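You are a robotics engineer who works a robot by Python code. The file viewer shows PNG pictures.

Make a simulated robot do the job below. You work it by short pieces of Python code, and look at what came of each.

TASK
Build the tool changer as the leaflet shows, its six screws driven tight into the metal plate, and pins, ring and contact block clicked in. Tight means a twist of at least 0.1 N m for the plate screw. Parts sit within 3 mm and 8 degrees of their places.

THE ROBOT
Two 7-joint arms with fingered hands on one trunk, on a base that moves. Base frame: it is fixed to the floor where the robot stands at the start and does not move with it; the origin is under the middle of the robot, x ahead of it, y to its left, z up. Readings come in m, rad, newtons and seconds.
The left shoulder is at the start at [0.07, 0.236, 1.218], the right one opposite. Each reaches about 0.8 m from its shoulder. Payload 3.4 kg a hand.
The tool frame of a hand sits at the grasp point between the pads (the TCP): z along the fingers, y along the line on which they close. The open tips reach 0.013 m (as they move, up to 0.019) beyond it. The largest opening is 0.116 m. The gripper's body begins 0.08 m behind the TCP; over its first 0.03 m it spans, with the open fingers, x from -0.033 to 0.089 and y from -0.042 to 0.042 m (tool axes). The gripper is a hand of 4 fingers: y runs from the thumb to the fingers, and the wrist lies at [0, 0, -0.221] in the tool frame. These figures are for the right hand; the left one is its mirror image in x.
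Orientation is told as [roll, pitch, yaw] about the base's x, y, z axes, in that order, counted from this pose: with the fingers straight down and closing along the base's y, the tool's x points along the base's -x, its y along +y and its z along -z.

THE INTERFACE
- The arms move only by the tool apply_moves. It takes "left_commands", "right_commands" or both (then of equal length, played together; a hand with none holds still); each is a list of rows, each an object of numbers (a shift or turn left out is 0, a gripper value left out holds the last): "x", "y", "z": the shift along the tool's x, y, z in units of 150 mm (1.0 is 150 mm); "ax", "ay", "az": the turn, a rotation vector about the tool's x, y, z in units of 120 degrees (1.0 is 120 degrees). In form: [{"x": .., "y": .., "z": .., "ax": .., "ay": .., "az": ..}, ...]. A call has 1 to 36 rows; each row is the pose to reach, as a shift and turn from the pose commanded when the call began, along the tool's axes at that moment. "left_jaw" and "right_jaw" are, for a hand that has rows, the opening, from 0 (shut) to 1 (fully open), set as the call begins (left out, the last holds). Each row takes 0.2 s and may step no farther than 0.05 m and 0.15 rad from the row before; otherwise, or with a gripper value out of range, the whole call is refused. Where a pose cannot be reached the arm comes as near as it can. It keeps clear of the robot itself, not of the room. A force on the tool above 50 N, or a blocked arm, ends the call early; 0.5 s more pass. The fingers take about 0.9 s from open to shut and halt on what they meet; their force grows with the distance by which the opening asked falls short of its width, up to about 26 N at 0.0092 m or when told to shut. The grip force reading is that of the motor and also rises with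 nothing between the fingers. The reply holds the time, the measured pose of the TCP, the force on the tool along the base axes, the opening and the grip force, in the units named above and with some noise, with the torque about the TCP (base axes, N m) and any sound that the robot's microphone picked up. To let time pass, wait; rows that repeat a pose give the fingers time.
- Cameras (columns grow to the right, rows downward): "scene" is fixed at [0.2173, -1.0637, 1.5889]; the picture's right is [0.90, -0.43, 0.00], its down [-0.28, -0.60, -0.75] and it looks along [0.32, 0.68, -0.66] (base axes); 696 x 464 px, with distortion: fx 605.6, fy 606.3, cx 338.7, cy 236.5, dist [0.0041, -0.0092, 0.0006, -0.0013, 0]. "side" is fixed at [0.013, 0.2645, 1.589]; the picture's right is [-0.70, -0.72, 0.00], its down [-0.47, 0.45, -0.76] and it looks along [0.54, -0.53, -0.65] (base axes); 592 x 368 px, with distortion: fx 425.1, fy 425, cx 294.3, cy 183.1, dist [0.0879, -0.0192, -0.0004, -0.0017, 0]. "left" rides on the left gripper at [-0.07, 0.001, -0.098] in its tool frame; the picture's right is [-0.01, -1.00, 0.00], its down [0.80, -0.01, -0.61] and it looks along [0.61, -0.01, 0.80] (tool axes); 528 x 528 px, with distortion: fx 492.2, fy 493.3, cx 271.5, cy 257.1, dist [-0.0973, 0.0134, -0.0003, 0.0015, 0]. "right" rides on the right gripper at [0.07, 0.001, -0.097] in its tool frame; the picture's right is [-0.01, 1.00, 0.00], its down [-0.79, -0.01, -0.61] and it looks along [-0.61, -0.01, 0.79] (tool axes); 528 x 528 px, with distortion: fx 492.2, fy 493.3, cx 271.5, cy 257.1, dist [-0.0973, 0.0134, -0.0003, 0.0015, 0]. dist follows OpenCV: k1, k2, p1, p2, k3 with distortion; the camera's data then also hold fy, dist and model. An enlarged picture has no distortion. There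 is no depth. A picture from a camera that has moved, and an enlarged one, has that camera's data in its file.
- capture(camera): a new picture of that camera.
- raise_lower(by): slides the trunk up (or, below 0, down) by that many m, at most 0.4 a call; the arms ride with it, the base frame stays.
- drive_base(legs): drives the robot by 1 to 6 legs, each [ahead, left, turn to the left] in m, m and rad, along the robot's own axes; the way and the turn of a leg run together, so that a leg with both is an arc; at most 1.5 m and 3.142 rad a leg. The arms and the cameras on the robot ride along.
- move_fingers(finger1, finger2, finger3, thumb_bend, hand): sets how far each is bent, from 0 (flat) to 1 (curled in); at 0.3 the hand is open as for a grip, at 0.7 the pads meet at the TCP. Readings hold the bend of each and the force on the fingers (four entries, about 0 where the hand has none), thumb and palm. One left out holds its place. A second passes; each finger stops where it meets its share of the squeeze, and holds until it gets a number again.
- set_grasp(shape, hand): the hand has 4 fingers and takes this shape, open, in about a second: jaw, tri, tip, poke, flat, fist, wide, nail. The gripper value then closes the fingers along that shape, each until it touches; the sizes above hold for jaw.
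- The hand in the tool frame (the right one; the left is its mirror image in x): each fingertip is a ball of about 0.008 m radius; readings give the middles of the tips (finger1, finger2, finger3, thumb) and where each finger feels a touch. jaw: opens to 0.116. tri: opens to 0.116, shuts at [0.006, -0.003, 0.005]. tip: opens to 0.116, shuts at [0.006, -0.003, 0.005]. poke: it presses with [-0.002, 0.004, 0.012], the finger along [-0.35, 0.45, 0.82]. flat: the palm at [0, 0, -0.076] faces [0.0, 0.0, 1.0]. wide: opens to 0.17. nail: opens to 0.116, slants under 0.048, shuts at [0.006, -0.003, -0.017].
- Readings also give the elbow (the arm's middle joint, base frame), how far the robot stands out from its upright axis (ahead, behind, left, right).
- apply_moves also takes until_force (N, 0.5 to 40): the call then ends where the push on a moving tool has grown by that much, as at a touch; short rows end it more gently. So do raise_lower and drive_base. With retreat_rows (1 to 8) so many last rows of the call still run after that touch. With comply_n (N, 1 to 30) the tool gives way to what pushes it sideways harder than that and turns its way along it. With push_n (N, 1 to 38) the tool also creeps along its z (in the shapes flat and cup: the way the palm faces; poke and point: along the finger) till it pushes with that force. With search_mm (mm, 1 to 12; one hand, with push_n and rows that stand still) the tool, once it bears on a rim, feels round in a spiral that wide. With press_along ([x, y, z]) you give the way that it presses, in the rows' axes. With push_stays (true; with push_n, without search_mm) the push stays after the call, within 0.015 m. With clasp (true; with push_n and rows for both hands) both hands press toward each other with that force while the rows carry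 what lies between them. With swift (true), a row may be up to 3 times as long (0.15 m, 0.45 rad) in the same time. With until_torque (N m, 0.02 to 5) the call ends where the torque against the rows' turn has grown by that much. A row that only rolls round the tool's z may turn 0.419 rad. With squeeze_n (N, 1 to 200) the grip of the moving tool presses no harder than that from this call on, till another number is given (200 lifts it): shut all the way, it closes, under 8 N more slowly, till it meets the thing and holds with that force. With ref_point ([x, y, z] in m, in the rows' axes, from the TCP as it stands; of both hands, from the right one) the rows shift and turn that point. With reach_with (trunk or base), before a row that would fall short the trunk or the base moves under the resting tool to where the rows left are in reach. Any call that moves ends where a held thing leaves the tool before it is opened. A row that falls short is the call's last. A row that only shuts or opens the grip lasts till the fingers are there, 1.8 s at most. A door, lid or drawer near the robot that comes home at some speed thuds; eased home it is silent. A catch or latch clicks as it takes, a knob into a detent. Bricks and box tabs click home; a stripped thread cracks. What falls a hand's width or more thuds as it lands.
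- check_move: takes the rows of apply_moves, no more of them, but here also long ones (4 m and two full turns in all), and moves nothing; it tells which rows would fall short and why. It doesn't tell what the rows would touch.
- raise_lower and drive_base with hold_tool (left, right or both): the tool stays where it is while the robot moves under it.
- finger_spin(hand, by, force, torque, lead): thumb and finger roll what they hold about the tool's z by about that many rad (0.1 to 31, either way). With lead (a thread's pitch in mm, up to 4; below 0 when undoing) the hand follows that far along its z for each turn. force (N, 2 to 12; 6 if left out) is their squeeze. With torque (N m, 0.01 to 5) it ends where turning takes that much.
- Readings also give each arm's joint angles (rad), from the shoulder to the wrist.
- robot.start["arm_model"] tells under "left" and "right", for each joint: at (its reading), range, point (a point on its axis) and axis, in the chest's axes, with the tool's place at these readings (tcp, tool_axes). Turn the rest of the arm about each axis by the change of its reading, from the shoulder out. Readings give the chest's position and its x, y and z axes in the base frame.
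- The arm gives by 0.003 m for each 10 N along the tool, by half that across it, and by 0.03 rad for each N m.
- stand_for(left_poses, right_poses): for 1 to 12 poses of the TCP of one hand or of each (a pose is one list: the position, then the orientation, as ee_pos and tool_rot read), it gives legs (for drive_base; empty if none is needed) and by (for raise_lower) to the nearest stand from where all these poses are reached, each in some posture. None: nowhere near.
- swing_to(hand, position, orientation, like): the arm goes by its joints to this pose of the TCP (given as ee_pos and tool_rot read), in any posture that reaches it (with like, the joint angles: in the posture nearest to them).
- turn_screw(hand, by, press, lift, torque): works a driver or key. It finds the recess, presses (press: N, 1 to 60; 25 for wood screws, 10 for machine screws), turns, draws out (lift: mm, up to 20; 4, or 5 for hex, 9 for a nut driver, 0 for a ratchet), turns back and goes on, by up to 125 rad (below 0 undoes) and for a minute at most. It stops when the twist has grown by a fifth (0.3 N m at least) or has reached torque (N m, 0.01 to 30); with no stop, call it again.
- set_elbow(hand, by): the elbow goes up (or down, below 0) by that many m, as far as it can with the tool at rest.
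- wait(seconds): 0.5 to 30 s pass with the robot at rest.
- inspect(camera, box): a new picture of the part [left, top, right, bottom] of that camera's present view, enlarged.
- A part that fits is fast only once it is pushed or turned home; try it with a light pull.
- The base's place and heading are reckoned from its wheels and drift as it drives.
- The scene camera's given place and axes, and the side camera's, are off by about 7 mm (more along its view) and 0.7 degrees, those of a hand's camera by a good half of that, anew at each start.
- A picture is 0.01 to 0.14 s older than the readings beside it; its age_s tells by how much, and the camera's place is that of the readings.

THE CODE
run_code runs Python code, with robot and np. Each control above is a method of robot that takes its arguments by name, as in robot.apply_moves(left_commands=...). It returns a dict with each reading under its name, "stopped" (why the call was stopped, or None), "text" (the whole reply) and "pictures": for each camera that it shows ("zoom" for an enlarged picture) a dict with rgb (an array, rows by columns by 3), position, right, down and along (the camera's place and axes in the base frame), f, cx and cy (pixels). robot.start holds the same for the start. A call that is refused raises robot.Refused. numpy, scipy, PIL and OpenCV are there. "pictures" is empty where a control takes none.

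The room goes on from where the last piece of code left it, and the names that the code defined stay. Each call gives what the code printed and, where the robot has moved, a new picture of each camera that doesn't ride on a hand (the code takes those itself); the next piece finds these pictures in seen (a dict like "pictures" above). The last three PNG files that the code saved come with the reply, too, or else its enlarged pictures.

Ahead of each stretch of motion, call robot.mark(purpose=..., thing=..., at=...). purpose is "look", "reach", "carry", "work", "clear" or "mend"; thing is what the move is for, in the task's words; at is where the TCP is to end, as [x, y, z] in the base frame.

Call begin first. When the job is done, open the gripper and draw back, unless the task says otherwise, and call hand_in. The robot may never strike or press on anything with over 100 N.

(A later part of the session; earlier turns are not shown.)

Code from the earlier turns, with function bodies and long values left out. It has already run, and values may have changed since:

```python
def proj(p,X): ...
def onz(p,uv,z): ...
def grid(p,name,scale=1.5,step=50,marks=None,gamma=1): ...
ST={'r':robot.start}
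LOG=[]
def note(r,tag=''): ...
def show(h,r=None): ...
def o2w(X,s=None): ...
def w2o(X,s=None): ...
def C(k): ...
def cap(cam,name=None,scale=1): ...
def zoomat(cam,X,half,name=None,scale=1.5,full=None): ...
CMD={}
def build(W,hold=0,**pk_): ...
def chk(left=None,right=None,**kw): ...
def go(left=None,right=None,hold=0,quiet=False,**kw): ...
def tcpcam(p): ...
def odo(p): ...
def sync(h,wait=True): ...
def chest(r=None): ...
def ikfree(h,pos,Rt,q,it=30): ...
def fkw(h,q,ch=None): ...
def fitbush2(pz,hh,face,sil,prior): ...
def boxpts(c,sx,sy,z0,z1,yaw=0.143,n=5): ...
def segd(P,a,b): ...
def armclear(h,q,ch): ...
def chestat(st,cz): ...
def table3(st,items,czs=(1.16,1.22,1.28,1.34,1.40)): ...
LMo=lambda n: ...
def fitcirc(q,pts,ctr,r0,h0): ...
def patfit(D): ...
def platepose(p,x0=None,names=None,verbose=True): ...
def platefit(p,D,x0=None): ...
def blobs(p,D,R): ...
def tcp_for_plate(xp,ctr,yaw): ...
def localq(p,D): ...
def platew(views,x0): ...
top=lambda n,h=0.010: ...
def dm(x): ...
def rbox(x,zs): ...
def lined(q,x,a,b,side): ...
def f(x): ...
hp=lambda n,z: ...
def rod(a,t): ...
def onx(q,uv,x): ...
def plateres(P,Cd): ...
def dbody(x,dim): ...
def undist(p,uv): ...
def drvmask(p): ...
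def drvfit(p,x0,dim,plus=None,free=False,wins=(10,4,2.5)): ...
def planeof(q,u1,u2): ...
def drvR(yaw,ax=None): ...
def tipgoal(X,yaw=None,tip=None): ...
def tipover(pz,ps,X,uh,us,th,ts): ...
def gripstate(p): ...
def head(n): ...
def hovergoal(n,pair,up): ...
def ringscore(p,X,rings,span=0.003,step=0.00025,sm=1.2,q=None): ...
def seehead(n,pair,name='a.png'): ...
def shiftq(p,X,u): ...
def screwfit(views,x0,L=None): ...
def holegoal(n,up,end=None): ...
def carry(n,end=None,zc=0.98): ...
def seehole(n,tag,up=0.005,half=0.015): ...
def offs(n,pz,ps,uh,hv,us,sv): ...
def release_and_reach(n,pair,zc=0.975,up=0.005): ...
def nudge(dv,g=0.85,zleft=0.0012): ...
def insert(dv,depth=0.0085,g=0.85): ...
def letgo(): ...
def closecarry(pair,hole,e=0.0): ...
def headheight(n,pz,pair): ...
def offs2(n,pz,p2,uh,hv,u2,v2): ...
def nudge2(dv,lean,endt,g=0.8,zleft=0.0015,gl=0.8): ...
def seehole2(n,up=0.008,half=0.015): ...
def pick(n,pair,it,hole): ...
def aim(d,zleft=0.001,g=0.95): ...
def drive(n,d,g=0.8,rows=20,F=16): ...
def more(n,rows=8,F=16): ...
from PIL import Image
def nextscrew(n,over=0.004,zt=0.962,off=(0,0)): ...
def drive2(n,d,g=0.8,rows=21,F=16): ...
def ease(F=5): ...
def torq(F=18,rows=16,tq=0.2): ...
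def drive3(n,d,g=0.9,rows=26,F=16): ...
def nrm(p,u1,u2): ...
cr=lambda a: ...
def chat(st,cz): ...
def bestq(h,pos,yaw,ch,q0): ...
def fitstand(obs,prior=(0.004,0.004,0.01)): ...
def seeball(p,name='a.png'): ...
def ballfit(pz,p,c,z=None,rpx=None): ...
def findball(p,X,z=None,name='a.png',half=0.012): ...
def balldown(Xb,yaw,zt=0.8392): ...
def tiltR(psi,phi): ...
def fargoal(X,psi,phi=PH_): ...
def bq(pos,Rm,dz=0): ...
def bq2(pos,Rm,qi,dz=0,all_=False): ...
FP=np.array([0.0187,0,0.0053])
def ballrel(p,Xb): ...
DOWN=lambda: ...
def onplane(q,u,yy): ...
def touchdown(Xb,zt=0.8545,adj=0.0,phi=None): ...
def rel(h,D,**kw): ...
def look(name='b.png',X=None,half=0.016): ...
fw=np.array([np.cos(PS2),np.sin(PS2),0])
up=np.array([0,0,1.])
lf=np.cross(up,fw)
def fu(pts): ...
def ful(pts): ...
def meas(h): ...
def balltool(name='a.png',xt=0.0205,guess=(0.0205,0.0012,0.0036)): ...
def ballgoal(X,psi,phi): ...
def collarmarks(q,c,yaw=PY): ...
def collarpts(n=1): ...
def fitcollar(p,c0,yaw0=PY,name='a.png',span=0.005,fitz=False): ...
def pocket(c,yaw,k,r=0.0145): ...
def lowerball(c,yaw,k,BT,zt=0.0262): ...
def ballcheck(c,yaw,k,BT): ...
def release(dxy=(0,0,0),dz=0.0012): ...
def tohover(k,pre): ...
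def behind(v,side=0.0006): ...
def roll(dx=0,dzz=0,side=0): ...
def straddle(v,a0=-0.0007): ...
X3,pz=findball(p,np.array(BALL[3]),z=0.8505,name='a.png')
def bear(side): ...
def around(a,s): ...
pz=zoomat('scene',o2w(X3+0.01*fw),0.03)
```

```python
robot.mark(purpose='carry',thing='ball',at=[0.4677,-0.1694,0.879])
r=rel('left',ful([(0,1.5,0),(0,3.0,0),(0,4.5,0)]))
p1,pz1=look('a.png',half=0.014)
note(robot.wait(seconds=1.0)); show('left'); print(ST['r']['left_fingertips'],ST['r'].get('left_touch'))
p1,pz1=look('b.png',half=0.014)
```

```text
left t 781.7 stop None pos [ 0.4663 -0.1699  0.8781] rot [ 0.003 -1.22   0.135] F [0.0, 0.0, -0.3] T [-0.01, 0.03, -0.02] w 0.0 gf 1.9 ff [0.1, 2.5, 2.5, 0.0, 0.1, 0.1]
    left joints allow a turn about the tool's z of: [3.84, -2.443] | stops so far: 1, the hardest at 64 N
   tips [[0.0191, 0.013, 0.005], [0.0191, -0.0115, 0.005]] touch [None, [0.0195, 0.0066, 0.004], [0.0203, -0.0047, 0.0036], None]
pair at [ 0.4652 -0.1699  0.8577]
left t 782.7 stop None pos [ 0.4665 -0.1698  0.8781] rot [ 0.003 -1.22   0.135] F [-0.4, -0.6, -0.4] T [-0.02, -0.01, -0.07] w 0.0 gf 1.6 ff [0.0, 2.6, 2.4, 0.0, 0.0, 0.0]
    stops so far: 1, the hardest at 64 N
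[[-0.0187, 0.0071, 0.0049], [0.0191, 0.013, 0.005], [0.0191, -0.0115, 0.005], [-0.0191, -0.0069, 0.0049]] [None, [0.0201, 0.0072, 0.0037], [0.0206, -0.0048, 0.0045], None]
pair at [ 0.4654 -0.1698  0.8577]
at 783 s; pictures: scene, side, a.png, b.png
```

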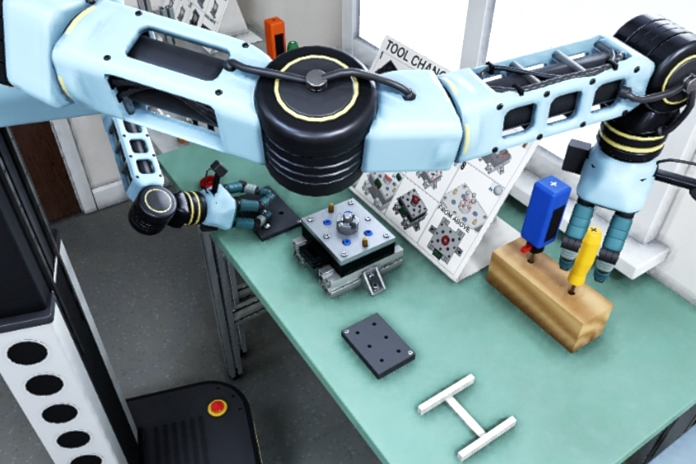

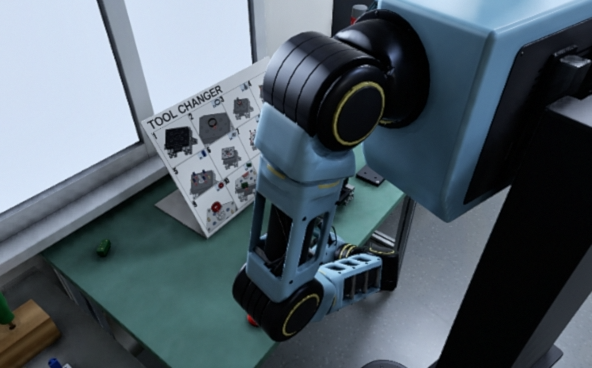

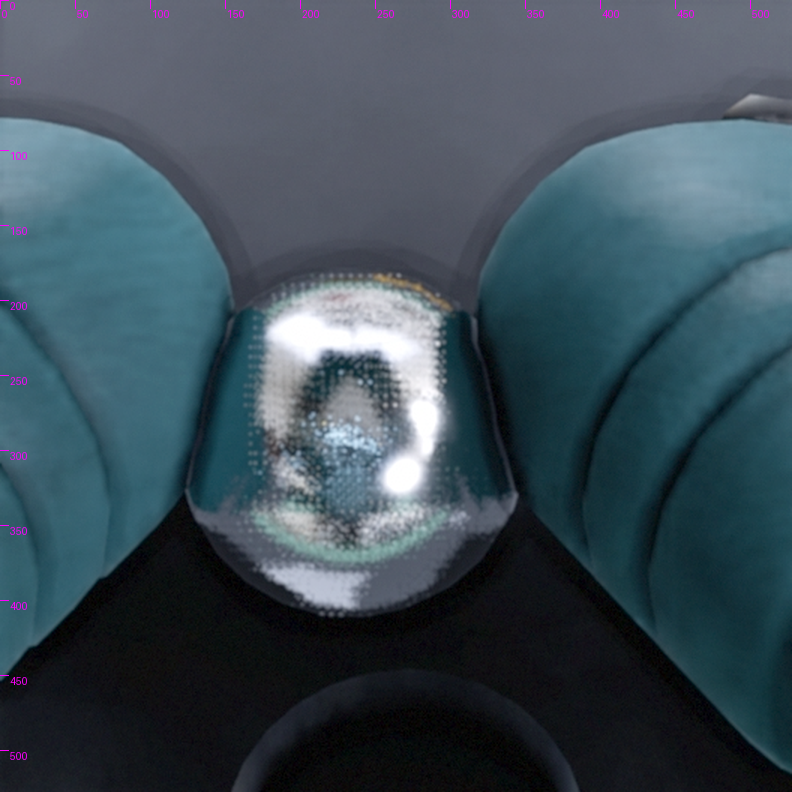

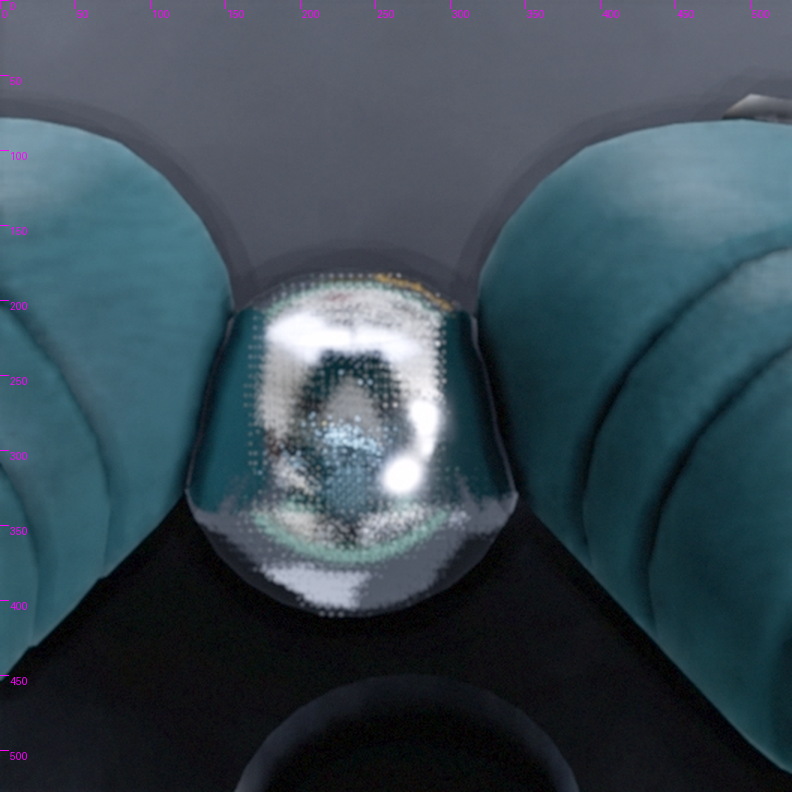

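```python
BT,p=balltool('c.png',xt=0.0207,guess=(0.0207,0.0015,0.0025)); CMD['left']=tcpcam(p); T,Rt=CMD['left']
cF=np.array([0.557,-0.3425,0.917]); PY=0.123
G,Rm=ballgoal(pocket(cF,PY,'R',0.015)+[0,0,0.043],-1.38,68)
W=[(T+[0,0,0.05],None),(np.r_[T[:2]*0.62+G[:2]*0.38,0.995],tiltR(-0.45,np.radians(70))),(G+[-0.005,0.02,0.022],tiltR(-1.25,np.radians(68))),(G,Rm)]
chk(left=W,v=0.028,w=0.11)
PS=build({'left':W},v=0.028,w=0.11)['left']; q=np.array(ST['r']['left_joint angles']); cp,cR=chest()
for P_,R_ in PS[::2]+[PS[-1]]:
    q,e=ikfree('left',cR.T@(P_-cp),cR.T@R_,q,100); print(np.round(q,2),np.round(fkw('left',q)[2][3],2),round(e,4))
```

```text
ball [ 0.4618 -0.1688  0.8568] in tool [20.7  1.4  2.4]
ball in tool [20.7   1.42  2.38]
18 rows: every row is in reach
left fingertips at the last pose, as now bent (base frame): [[0.568, -0.373, 0.999], [0.571, -0.358, 0.964], [0.548, -0.362, 0.963], [0.555, -0.375, 0.999]]
[-0.02  0.35 -1.43  1.45  1.99  1.54  0.49] [0.26 0.06 1.13] 0.0
[-0.01  0.41 -1.42  1.65  1.99  1.58  0.35] [0.27 0.08 1.13] 0.0
[ 0.05  0.53 -1.47  1.81  2.    1.43  0.25] [0.28 0.1  1.14] 0.0001
[ 0.14  0.63 -1.5   1.93  2.05  1.25  0.16] [0.31 0.12 1.16] 0.0
[ 0.25  0.7  -1.52  1.99  2.13  1.04  0.09] [0.33 0.14 1.17] 0.0001
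[ 0.37  0.75 -1.53  1.99  2.21  0.79  0.05] [0.36 0.14 1.19] 0.0
[ 0.51  0.75 -1.55  1.93  2.31  0.52  0.02] [0.38 0.14 1.2 ] 0.0
[ 0.64  0.72 -1.57  1.82  2.35  0.24  0.01] [0.41 0.13 1.21] 0.0
[ 0.65  0.61 -1.49  1.61  2.29 -0.04  0.02] [0.42 0.1  1.2 ] 0.0
[ 0.62  0.57 -1.44  1.55  2.28 -0.12 -0.  ] [0.42 0.09 1.2 ] 0.0
at 783 s; pictures: scene, side, c.png
```

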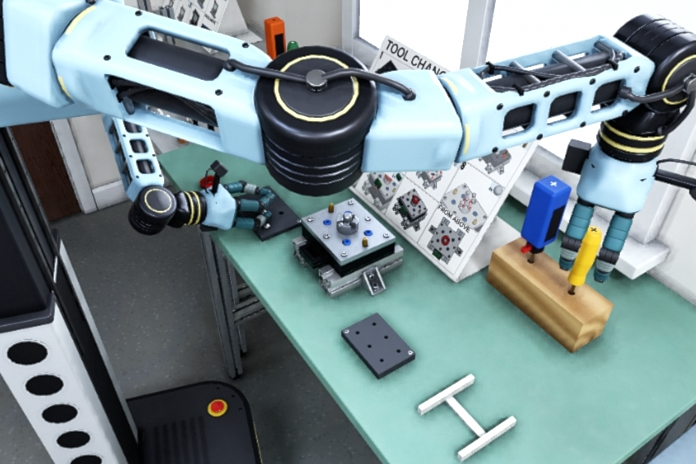

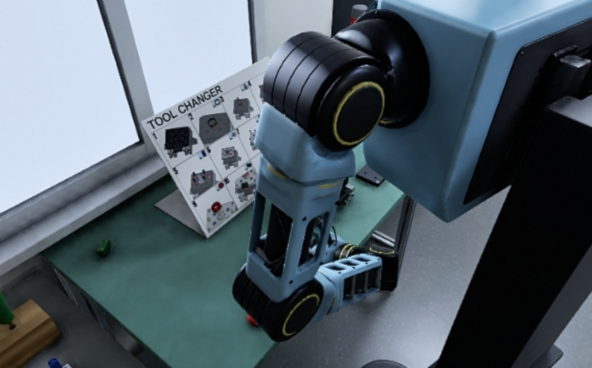

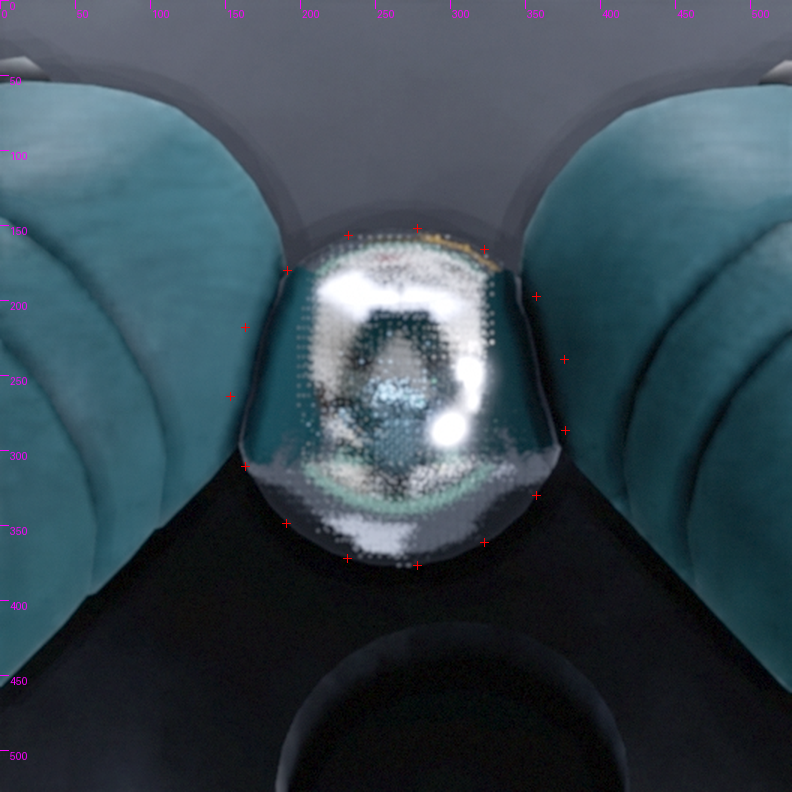

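```python
robot.mark(purpose='carry',thing='ball',at=[float(v) for v in G])
r=go(left=W,v=0.028,w=0.11)
p=sync('left',wait=False); T,Rt=CMD['left']; print('ball',T+Rt@BT)
c2,y2=fitcollar(p,cF,name='a.png',fitz=True); b2,_=balltool('b.png',xt=0.0207,guess=BT)
```

```text
left t 786.9 stop None pos [ 0.5597 -0.3637  0.984 ] rot [ 0.004 -1.192 -1.383] F [0.4, -0.3, 1.2] T [-0.07, -0.02, 0.0] w 0.0 gf 1.2 ff [0.0, 0.0, 0.0, 0.0, 0.0, 0.0]
    left joints allow a turn about the tool's z of: [3.316, -3.491] | heard: thud | stops so far: 1, the hardest at 64 N
    err mm [ 1.2 -0.6  3.9] mrad [-4.8 -2.4  0.7] q [0.637, 0.588, -1.457, 1.58, 2.32, -0.098, -0.03] elb [0.416, 0.0989, 1.2016] chest z 1.3908
left TCPcam [ 0.5579 -0.3618  0.982 ] [ 0.0044 -1.1906 -1.384 ] reading [ 0.5597 -0.3637  0.984 ] F [0.4, -0.3, 1.2]
ball [ 0.5583 -0.3562  0.9619]
collar [ 0.5565 -0.3408  0.9169] shift mm [-0.54  1.7  -0.09] yaw 0.115 score 8.31
ball [ 0.5589 -0.3598  0.9619] in tool [19.3  1.3  5.8]
ball in tool [20.7   1.28  7.35]
at 787 s; pictures: scene, side, a.png, b.png
```

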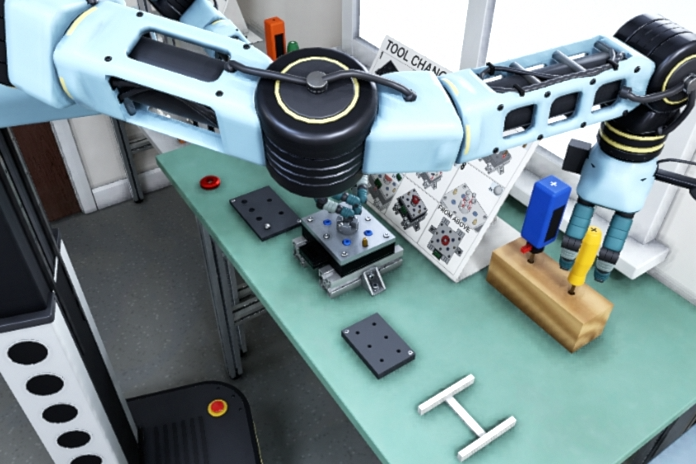

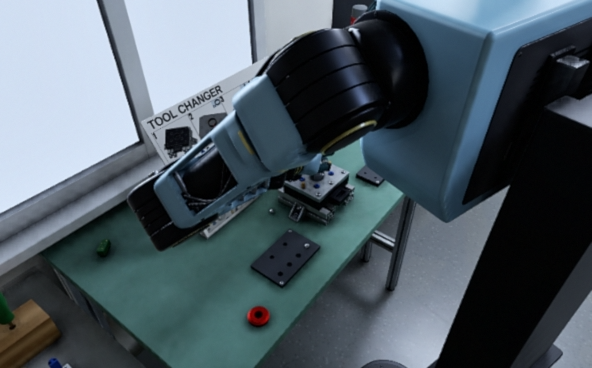

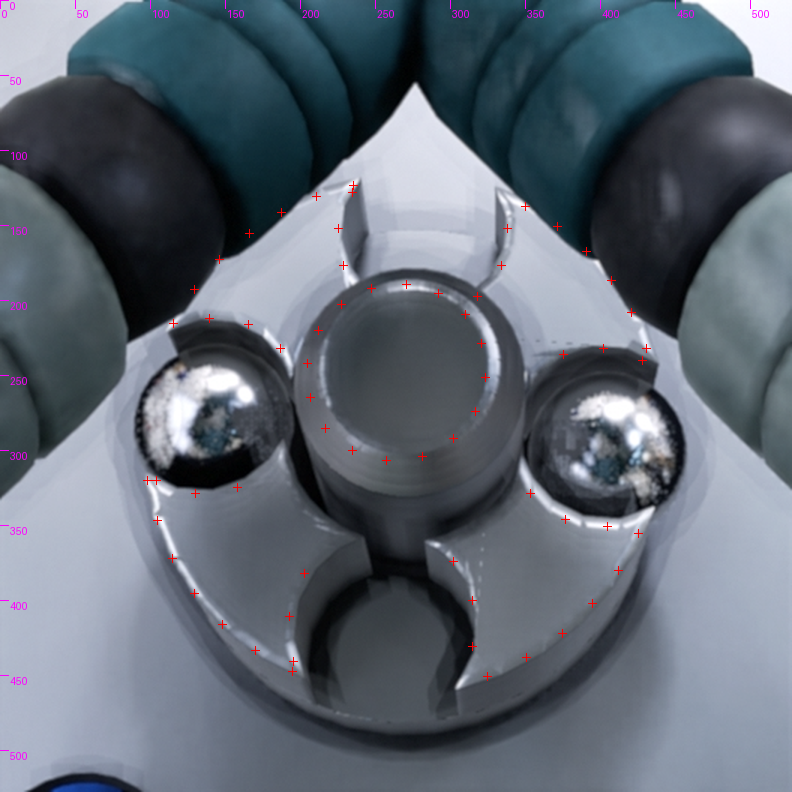

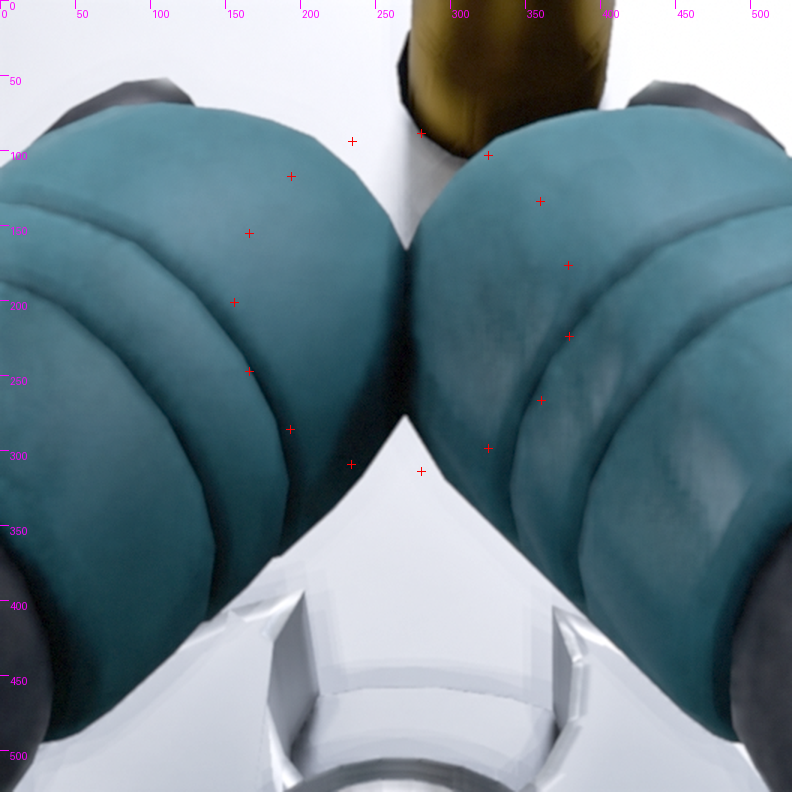

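```python
ps=cap('side'); X0=w2o(onz(C(ps),np.array([272,211.]),0.8455)); print(X0)
pz=zoomat('side',o2w(X0),0.07,full=ps); grid(pz,'a.png',gamma=0.7)
pz=zoomat('scene',o2w(X0),0.09); grid(pz,'b.png',gamma=0.8)
p=cap('left'); Image.fromarray(p['rgb']).resize((792,792)).save('c.png')
for tag,l in LOG[-28:]: print(l['t'],l['left_gripper_width'],l['left_finger_force'],l['left_finger forces'][:5],l['left_bend'],[round(t[1]*1e3,1) for t in l['left_fingertips']])
```

```text
[ 0.6017 -0.2271  0.8455]
734.4 0.0014 1.8 [0.1, 3.3, 3.6, 0.0, 0.0] [0.71, 0.66, 0.68, 0.71] [6.0, 13.1, -10.2, -8.2]
737.7 0.0013 1.9 [0.0, 3.1, 3.1, 0.0, 0.0] [0.71, 0.66, 0.68, 0.71] [6.0, 13.1, -10.2, -8.2]
739.0 0.0013 2.1 [0.1, 3.0, 3.2, 0.1, 0.1] [0.71, 0.66, 0.68, 0.71] [6.0, 13.1, -10.2, -8.2]
739.9 0.0013 0.9 [0.1, 0.1, 0.1, 0.1, 0.0] [0.71, 0.7, 0.71, 0.71] [6.0, 8.0, -7.0, -7.0]
740.9 0.0201 0.0 [0.0, 0.0, 0.0, 0.0, 0.1] [0.63, 0.63, 0.63, 0.63] [16.5, 17.8, -18.7, -18.3]
743.5 0.0202 0.0 [0.0, 0.0, 0.0, 0.1, 0.1] [0.63, 0.63, 0.63, 0.63] [18.0, 17.8, -18.7, -18.3]
745.6 0.0 2.9 [0.0, 0.0, 0.0, 0.1, 0.0] [0.71, 0.71, 0.7, 0.7] [5.4, 5.3, -7.4, -6.4]
747.4 0.0 2.6 [0.1, 0.1, 0.1, 0.0, 0.0] [0.71, 0.71, 0.7, 0.7] [5.4, 5.3, -8.5, -6.4]
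747.9 0.0 2.2 [0.0, 0.0, 0.0, 0.0, 0.0] [0.71, 0.71, 0.7, 0.7] [5.8, 5.3, -8.5, -6.4]
750.6 0.0 2.7 [0.0, 0.1, 0.0, 0.0, 0.1] [0.71, 0.71, 0.7, 0.7] [5.8, 5.3, -8.5, -6.8]
751.4 0.0 2.5 [0.1, 4.8, 3.6, 0.0, 0.0] [0.71, 0.71, 0.7, 0.7] [5.8, 5.3, -7.1, -6.8]
752.8 0.0 1.1 [0.0, 12.3, 6.9, 0.1, 0.0] [0.71, 0.71, 0.7, 0.7] [5.9, 5.3, -8.1, -6.8]
754.0 0.009 0.1 [0.0, 0.1, 0.9, 0.1, 0.0] [0.67, 0.67, 0.67, 0.67] [12.1, 13.5, -12.0, -12.0]
756.5 0.0197 0.0 [0.0, 0.0, 0.1, 0.1, 0.1] [0.63, 0.63, 0.63, 0.63] [18.6, 17.3, -17.7, -18.5]
758.3 0.0197 0.1 [0.0, 0.0, 1.9, 0.0, 0.0] [0.63, 0.63, 0.63, 0.63] [18.6, 17.3, -17.7, -18.5]
759.5 0.0007 2.5 [0.0, 2.3, 2.8, 0.1, 0.1] [0.7, 0.67, 0.67, 0.7] [6.6, 12.8, -11.7, -6.8]
762.7 0.0001 2.2 [0.0, 3.2, 3.3, 0.0, 0.1] [0.7, 0.67, 0.68, 0.7] [6.6, 12.8, -11.4, -6.5]
764.5 0.0001 2.0 [0.0, 1.1, 0.8, 0.1, 0.0] [0.71, 0.7, 0.71, 0.7] [6.0, 8.4, -6.9, -5.7]
765.8 0.0192 0.1 [0.1, 0.1, 0.0, 0.1, 0.0] [0.63, 0.63, 0.63, 0.63] [17.5, 18.1, -18.5, -18.1]
768.1 0.0192 0.0 [0.1, 0.0, 0.0, 0.1, 0.0] [0.63, 0.63, 0.63, 0.63] [17.5, 18.1, -18.5, -18.1]
770.1 0.0 2.6 [0.1, 0.1, 0.1, 0.0, 0.0] [0.7, 0.7, 0.71, 0.7] [7.8, 8.5, -5.4, -4.8]
773.8 0.0 2.9 [0.0, 0.0, 0.0, 0.0, 0.0] [0.7, 0.7, 0.71, 0.7] [7.8, 8.0, -5.4, -4.8]
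777.1 0.0 2.9 [0.0, 0.0, 0.0, 0.0, 0.1] [0.7, 0.7, 0.71, 0.7] [7.8, 8.0, -5.4, -4.8]
779.1 0.0148 0.1 [0.0, 0.1, 0.9, 0.0, 0.0] [0.65, 0.65, 0.65, 0.65] [15.7, 15.4, -14.7, -15.5]
780.6 0.0003 1.7 [0.0, 4.7, 4.9, 0.0, 0.1] [0.7, 0.66, 0.68, 0.7] [6.5, 15.0, -11.5, -6.6]
781.7 0.0 1.9 [0.1, 2.5, 2.5, 0.0, 0.1] [0.7, 0.66, 0.68, 0.7] [7.1, 13.0, -11.5, -6.9]
782.7 0.0 1.6 [0.0, 2.6, 2.4, 0.0, 0.0] [0.7, 0.66, 0.68, 0.7] [7.1, 13.0, -11.5, -6.9]
786.9 0.0 1.2 [0.0, 0.0, 0.0, 0.0, 0.0] [0.7, 0.7, 0.71, 0.7] [7.1, 9.1, -6.4, -6.9]
at 787 s; pictures: a.png, b.png, c.png
```

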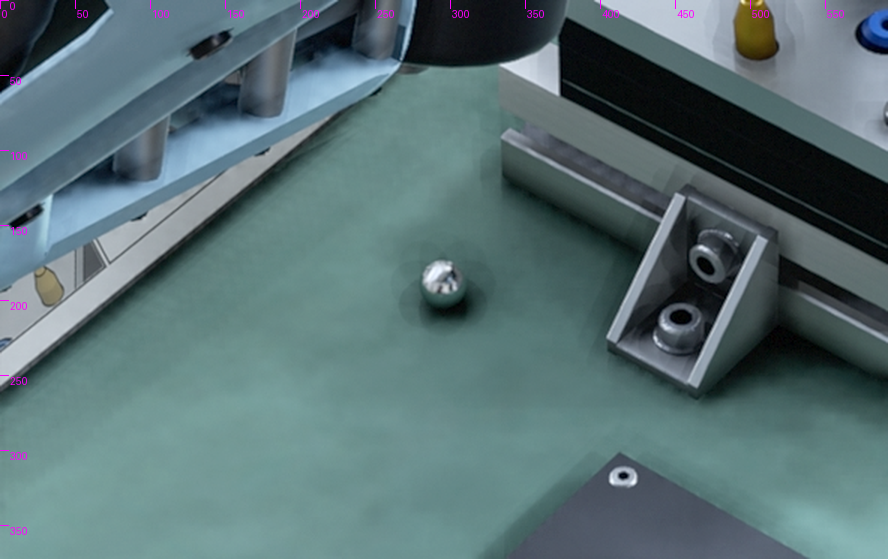

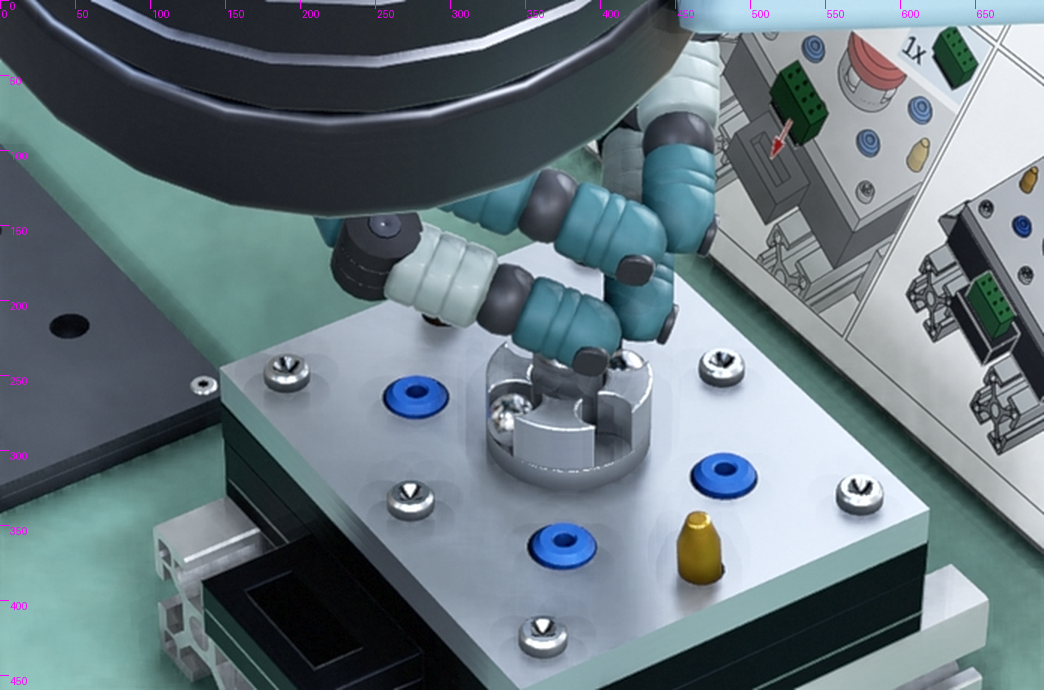

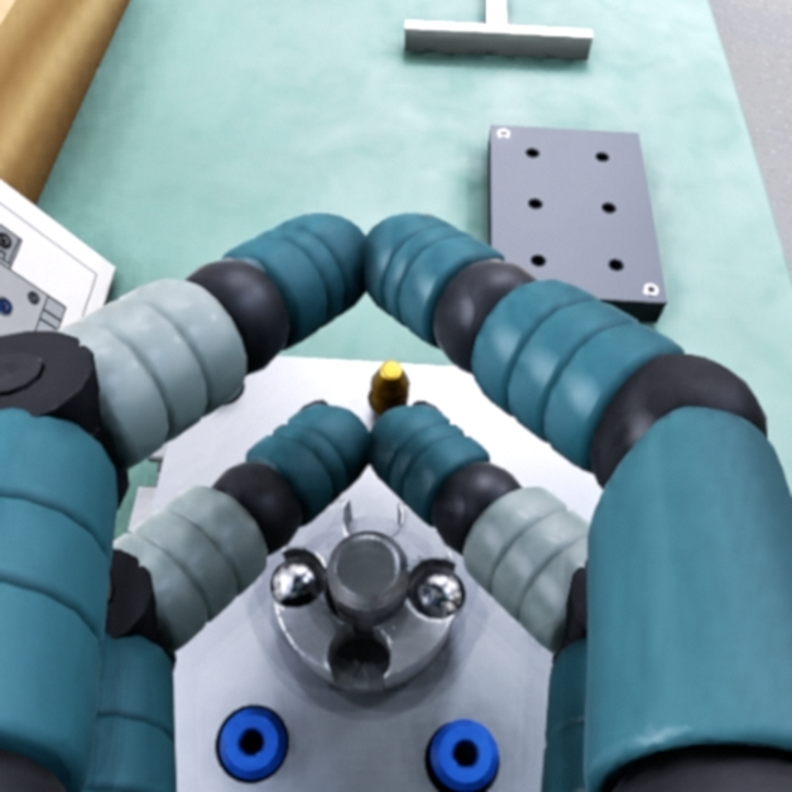

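```python
PS3=-1.36; PH3=np.radians(72)
def setdir(psi):
    global fw,lf
    fw=np.array([np.cos(psi),np.sin(psi),0]); lf=np.cross(up,fw)
setdir(PS3)
X3=np.array([0.6017,-0.2271,0.8455])
CMD['left']=tcpcam(p); T,Rt=CMD['left']
G,Rm=fargoal(X3+[0,0,0.04]-0.008*fw,PS3,PH3); Gd,_=fargoal(X3+[0,0,0.001],PS3,PH3)
W=[(T+[0.004,0.02,0.012],None),(np.r_[G[:2]+[0,0.0],0.992],Rm),(G,Rm)]
chk(left=W+[(Gd,Rm)],v=0.035)
PS=build({'left':W+[(Gd,Rm)]},v=0.035)['left']; q=np.array(ST['r']['left_joint angles']); cp,cR=chest()
for P_,R_ in PS[::2]+[PS[-1]]:
    q,e=ikfree('left',cR.T@(P_-cp),cR.T@R_,q,100); J=fkw('left',q)[2]; print(np.round(P_,3),np.round(q,2),np.round(J[3],2),np.round(J[5],3),round(e,4))
```

```text
10 rows: every row is in reach
left fingertips at the last pose, as now bent (base frame): [[0.612, -0.237, 0.884], [0.61, -0.224, 0.848], [0.597, -0.227, 0.848], [0.599, -0.24, 0.884]]
[ 0.56  -0.352  0.988] [ 0.65  0.62 -1.46  1.61  2.32 -0.1  -0.02] [0.42 0.11 1.2 ] [ 0.521 -0.151  1.07 ] 0.0
[ 0.575 -0.299  0.993] [ 0.5   0.74 -1.25  1.64  2.34 -0.26 -0.11] [0.39 0.14 1.2 ] [ 0.534 -0.096  1.071] 0.0001
[ 0.594 -0.239  0.989] [ 0.33  0.81 -1.02  1.58  2.44 -0.46 -0.28] [0.36 0.16 1.2 ] [ 0.551 -0.033  1.059] 0.0
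[ 0.6   -0.22   0.932] [ 0.27  0.67 -0.93  1.3   2.49 -0.64 -0.48] [0.35 0.13 1.17] [ 0.556 -0.014  1.001] 0.0
[ 0.601 -0.226  0.877] [ 0.29  0.47 -0.9   0.95  2.51 -0.78 -0.65] [0.36 0.08 1.15] [ 0.557 -0.02   0.945] 0.0
[ 0.602 -0.228  0.866] [ 0.31  0.42 -0.89  0.86  2.51 -0.82 -0.69] [0.36 0.07 1.15] [ 0.558 -0.022  0.934] 0.0
at 787 s; pictures: scene, side
```

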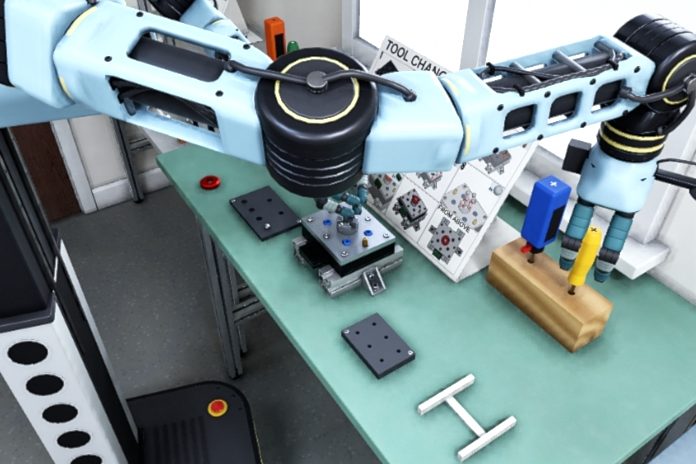

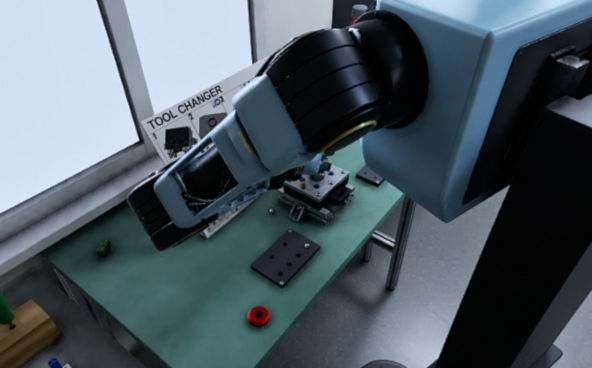

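```python
robot.mark(purpose='mend',thing='ball',at=[float(v) for v in G])
r=go(left=W,v=0.035,left_jaw=0.02/0.116)
p=sync('left',wait=False); pz=zoomat('left',o2w(X3),0.06,full=p); grid(pz,'a.png',gamma=0.8,marks=proj(odo(pz),X3))
pz=zoomat('side',o2w(X3+[0,0.04,0.02]),0.1); grid(pz,'b.png',gamma=0.7)
```

```text
left t 789.9 stop None pos [ 0.6016 -0.2198  0.9055] rot [ 0.006 -1.255 -1.365] F [0.4, -0.4, 0.3] T [-0.01, -0.02, 0.0] w 0.0195 gf 0.0 ff [0.1, 0.0, 0.0, 0.0, 0.1, 0.0]
    left joints allow a turn about the tool's z of: [2.618, -3.665] | stops so far: 1, the hardest at 64 N
    err mm [1.4 0.2 0.6] mrad [ 2.  -1.5  0.7] q [0.246, 0.578, -0.873, 1.157, 2.464, -0.712, -0.548] elb [0.3493, 0.1098, 1.161] chest z 1.3908
left TCPcam [ 0.6005 -0.2207  0.9044] [ 0.0066 -1.2546 -1.3659] reading [ 0.6016 -0.2198  0.9055] F [0.4, -0.4, 0.3]
at 790 s; pictures: scene, side, a.png, b.png
```

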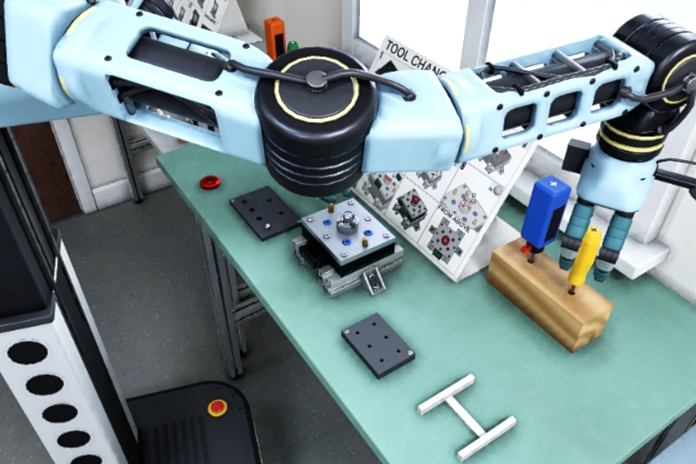

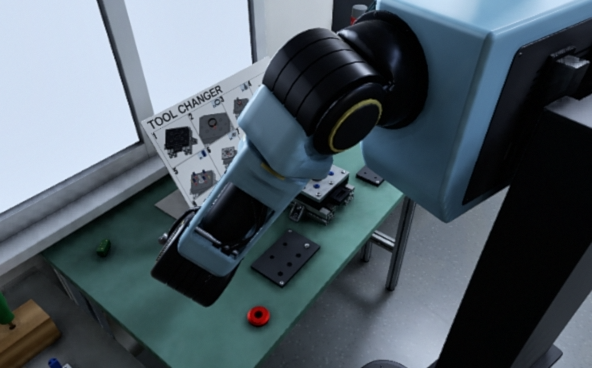

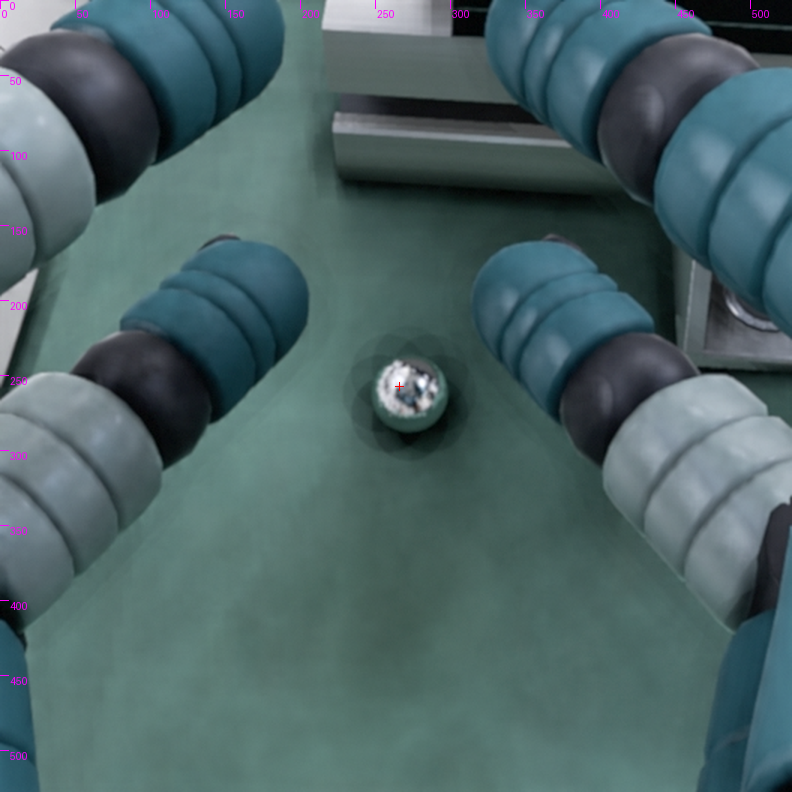

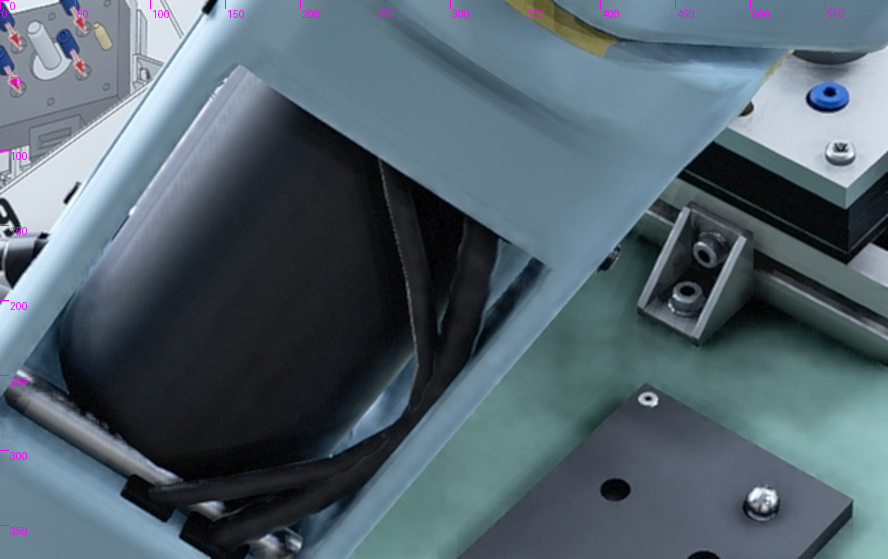

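```python
X3,pz=findball(p,X3+[-0.002,0.001,0],z=0.8455,name='a.png',half=0.02); v,_,_=ballrel(p,X3)
T,Rt=CMD['left']; d=v+0.0009*fw; dz=-(v[2]+0.001); d[2]=0
robot.mark(purpose='reach',thing='ball',at=[float(a) for a in T+d-[0,0,dz]])
r=rel('left',[d*0.4-up*dz*0.2,d*0.85-up*dz*0.5,d-up*(dz-0.008),d-up*(dz-0.004)])
r=rel('left',[-up*0.002,-up*0.004,-up*0.006,-up*0.008],until_force=1.5)
p1,pz1=look('b.png',half=0.02)
T,Rt=tcpcam(p1); P=T+Rt@FP; X3b,pz=findball(p1,P-[0,0,0.001],z=P[2]-0.001,name='c.png',half=0.02); v,_,_=ballrel(p1,X3b)
```

```text
ball [ 0.5999 -0.2264  0.8455] in tool [54.3 -1.9 23.5]
ball from the pair: ahead 6.22 left -1.79 up -39.48
left t 791.1 stop None pos [ 0.6011 -0.2296  0.8717] rot [ 0.008 -1.255 -1.365] F [0.4, -0.5, -0.6] T [0.01, -0.03, 0.02] w 0.0195 gf 0.1 ff [0.0, 0.0, 0.0, 0.1, 0.1, 0.0]
    left joints allow a turn about the tool's z of: [2.443, -3.84] | stops so far: 1, the hardest at 64 N
   tips [[0.0184, 0.0177, 0.005], [0.0191, -0.0185, 0.0045]] touch None
left t 792.6 stop stopped in row 4 (left hand): the force on the tool changed by as much as was asked; the commanded pose now lies on the row's line, as far along as the tool got pos [ 0.6014 -0.2295  0.8659] rot [ 0.006 -1.256 -1.367] F [-0.1, 0.2, 1.2] T [-0.01, 0.0, -0.02] w 0.0196 gf 0.1 ff [0.0, 0.3, 0.4, 0.1, 0.0, 0.0]
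    left joints allow a turn about the tool's z of: [2.443, -3.84] | stops so far: 1, the hardest at 64 N | stopped in row 4 (left hand): the force on the tool changed by as much as was asked; the commanded pose now lies on the row's line, as far along as the tool got
   tips [[0.0184, 0.0177, 0.005], [0.0191, -0.0185, 0.0045]] touch [None, [0.0263, 0.018, 0.0068], [0.0266, -0.0181, 0.0073], None]
pair at [ 0.5999 -0.2274  0.846 ]
ball [ 0.5989 -0.2259  0.845 ] in tool [20.2 -0.7  4. ]
ball from the pair: ahead -1.74 left -0.68 up -1.00
at 793 s; pictures: scene, side, a.png, b.png, c.png
```

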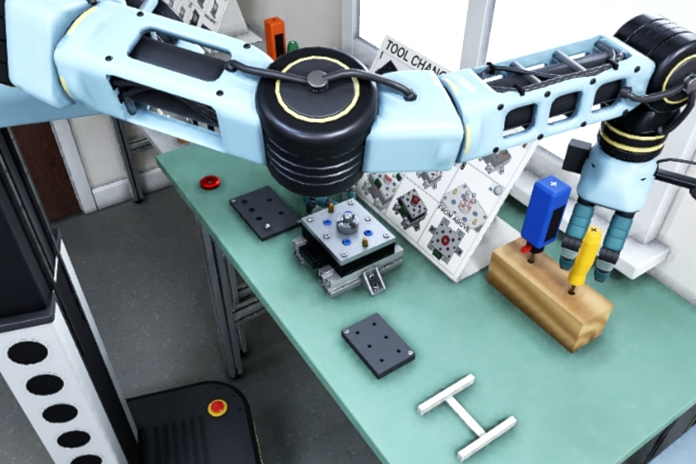

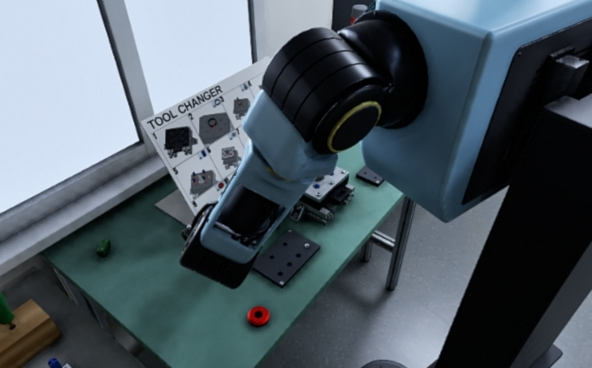

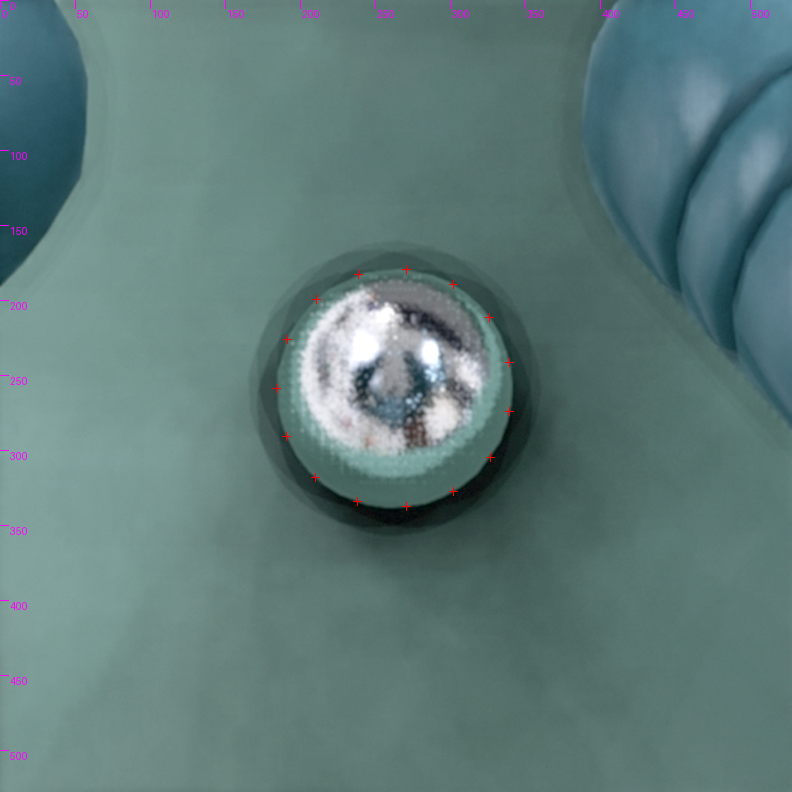

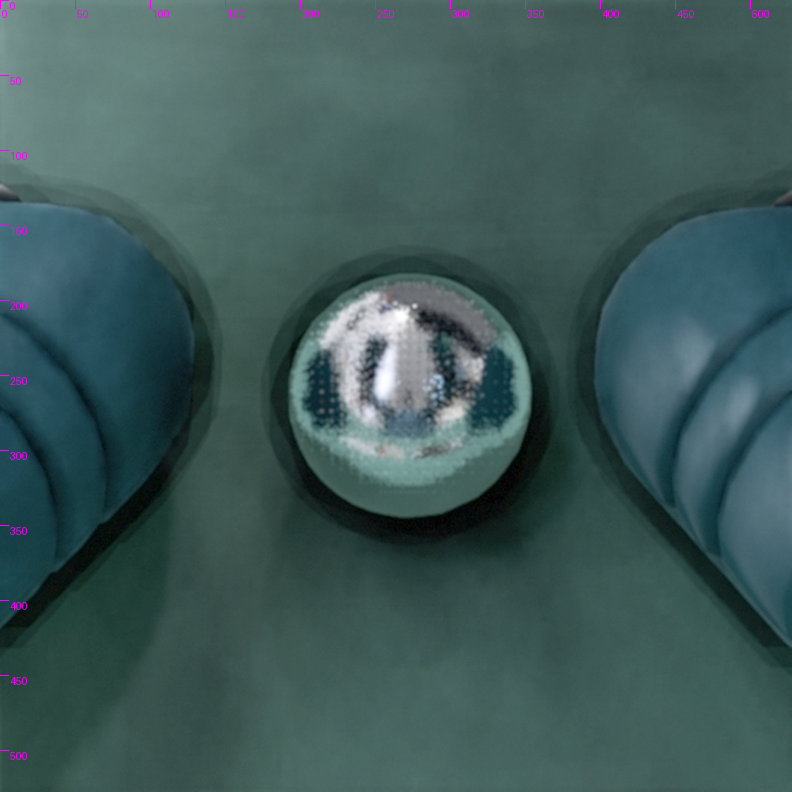

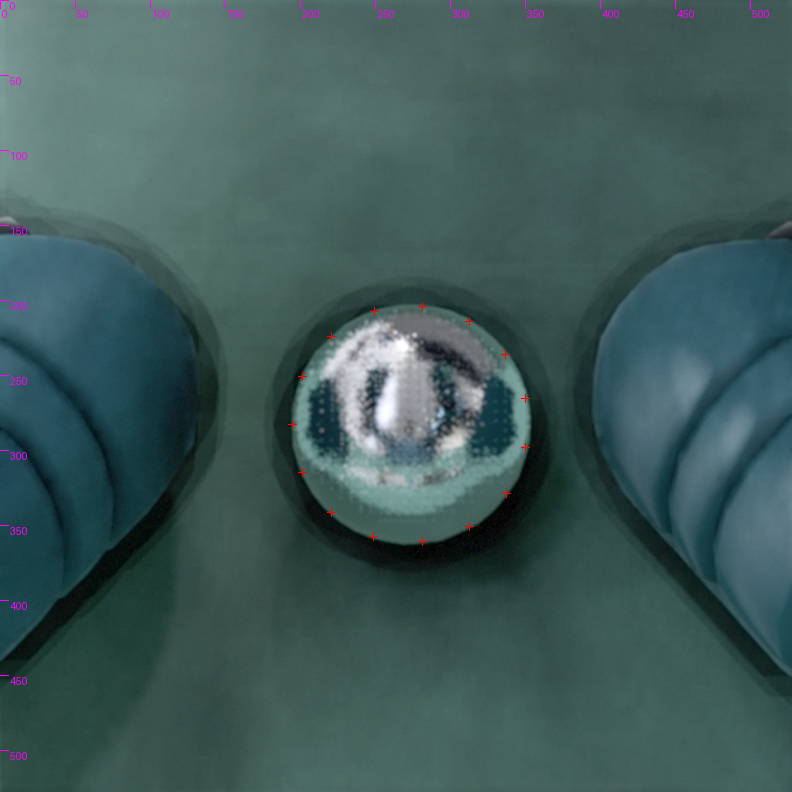

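```python
r=rel('left',ful([(-0.3,0,-0.7),(-0.3,0,-0.8),(-0.3,0,-0.8)]),left_jaw=0,squeeze_n=2.5)
p1,pz1=look('a.png',half=0.014)
r=rel('left',ful([(0,-1.5,0),(0,-3,0)]))
p1,pz1=look('b.png',half=0.014)
```

```text
left t 793.9 stop None pos [ 0.5994 -0.229   0.8667] rot [ 0.007 -1.255 -1.367] F [0.1, 0.3, -0.7] T [0.0, -0.01, -0.01] w 0.0014 gf 2.1 ff [0.0, 3.0, 3.1, 0.0, 0.1, 0.1]
    left joints allow a turn about the tool's z of: [2.443, -3.84] | stops so far: 1, the hardest at 64 N
   tips [[0.0195, 0.0112, 0.0048], [0.0187, -0.012, 0.0052]] touch [None, [0.0205, 0.0057, 0.0048], [0.0199, -0.0063, 0.0044], None]
pair at [ 0.5987 -0.2278  0.8467]
left t 794.8 stop None pos [ 0.6006 -0.2281  0.8655] rot [ 0.005 -1.258 -1.362] F [-2.1, 0.1, 8.1] T [-0.04, 0.07, -0.06] w 0.0016 gf 2.9 ff [0.0, 4.5, 7.4, 0.1, 0.1, 0.0]
    left joints allow a turn about the tool's z of: [2.443, -3.84] | stops so far: 1, the hardest at 64 N
   tips [[0.0195, 0.0112, 0.0048], [0.0192, -0.0135, 0.0047]] touch [None, [0.0209, 0.006, 0.0067], [0.0221, -0.0097, 0.0104], None]
pair at [ 0.5993 -0.2277  0.8459]
at 795 s; pictures: scene, side, a.png, b.png
```

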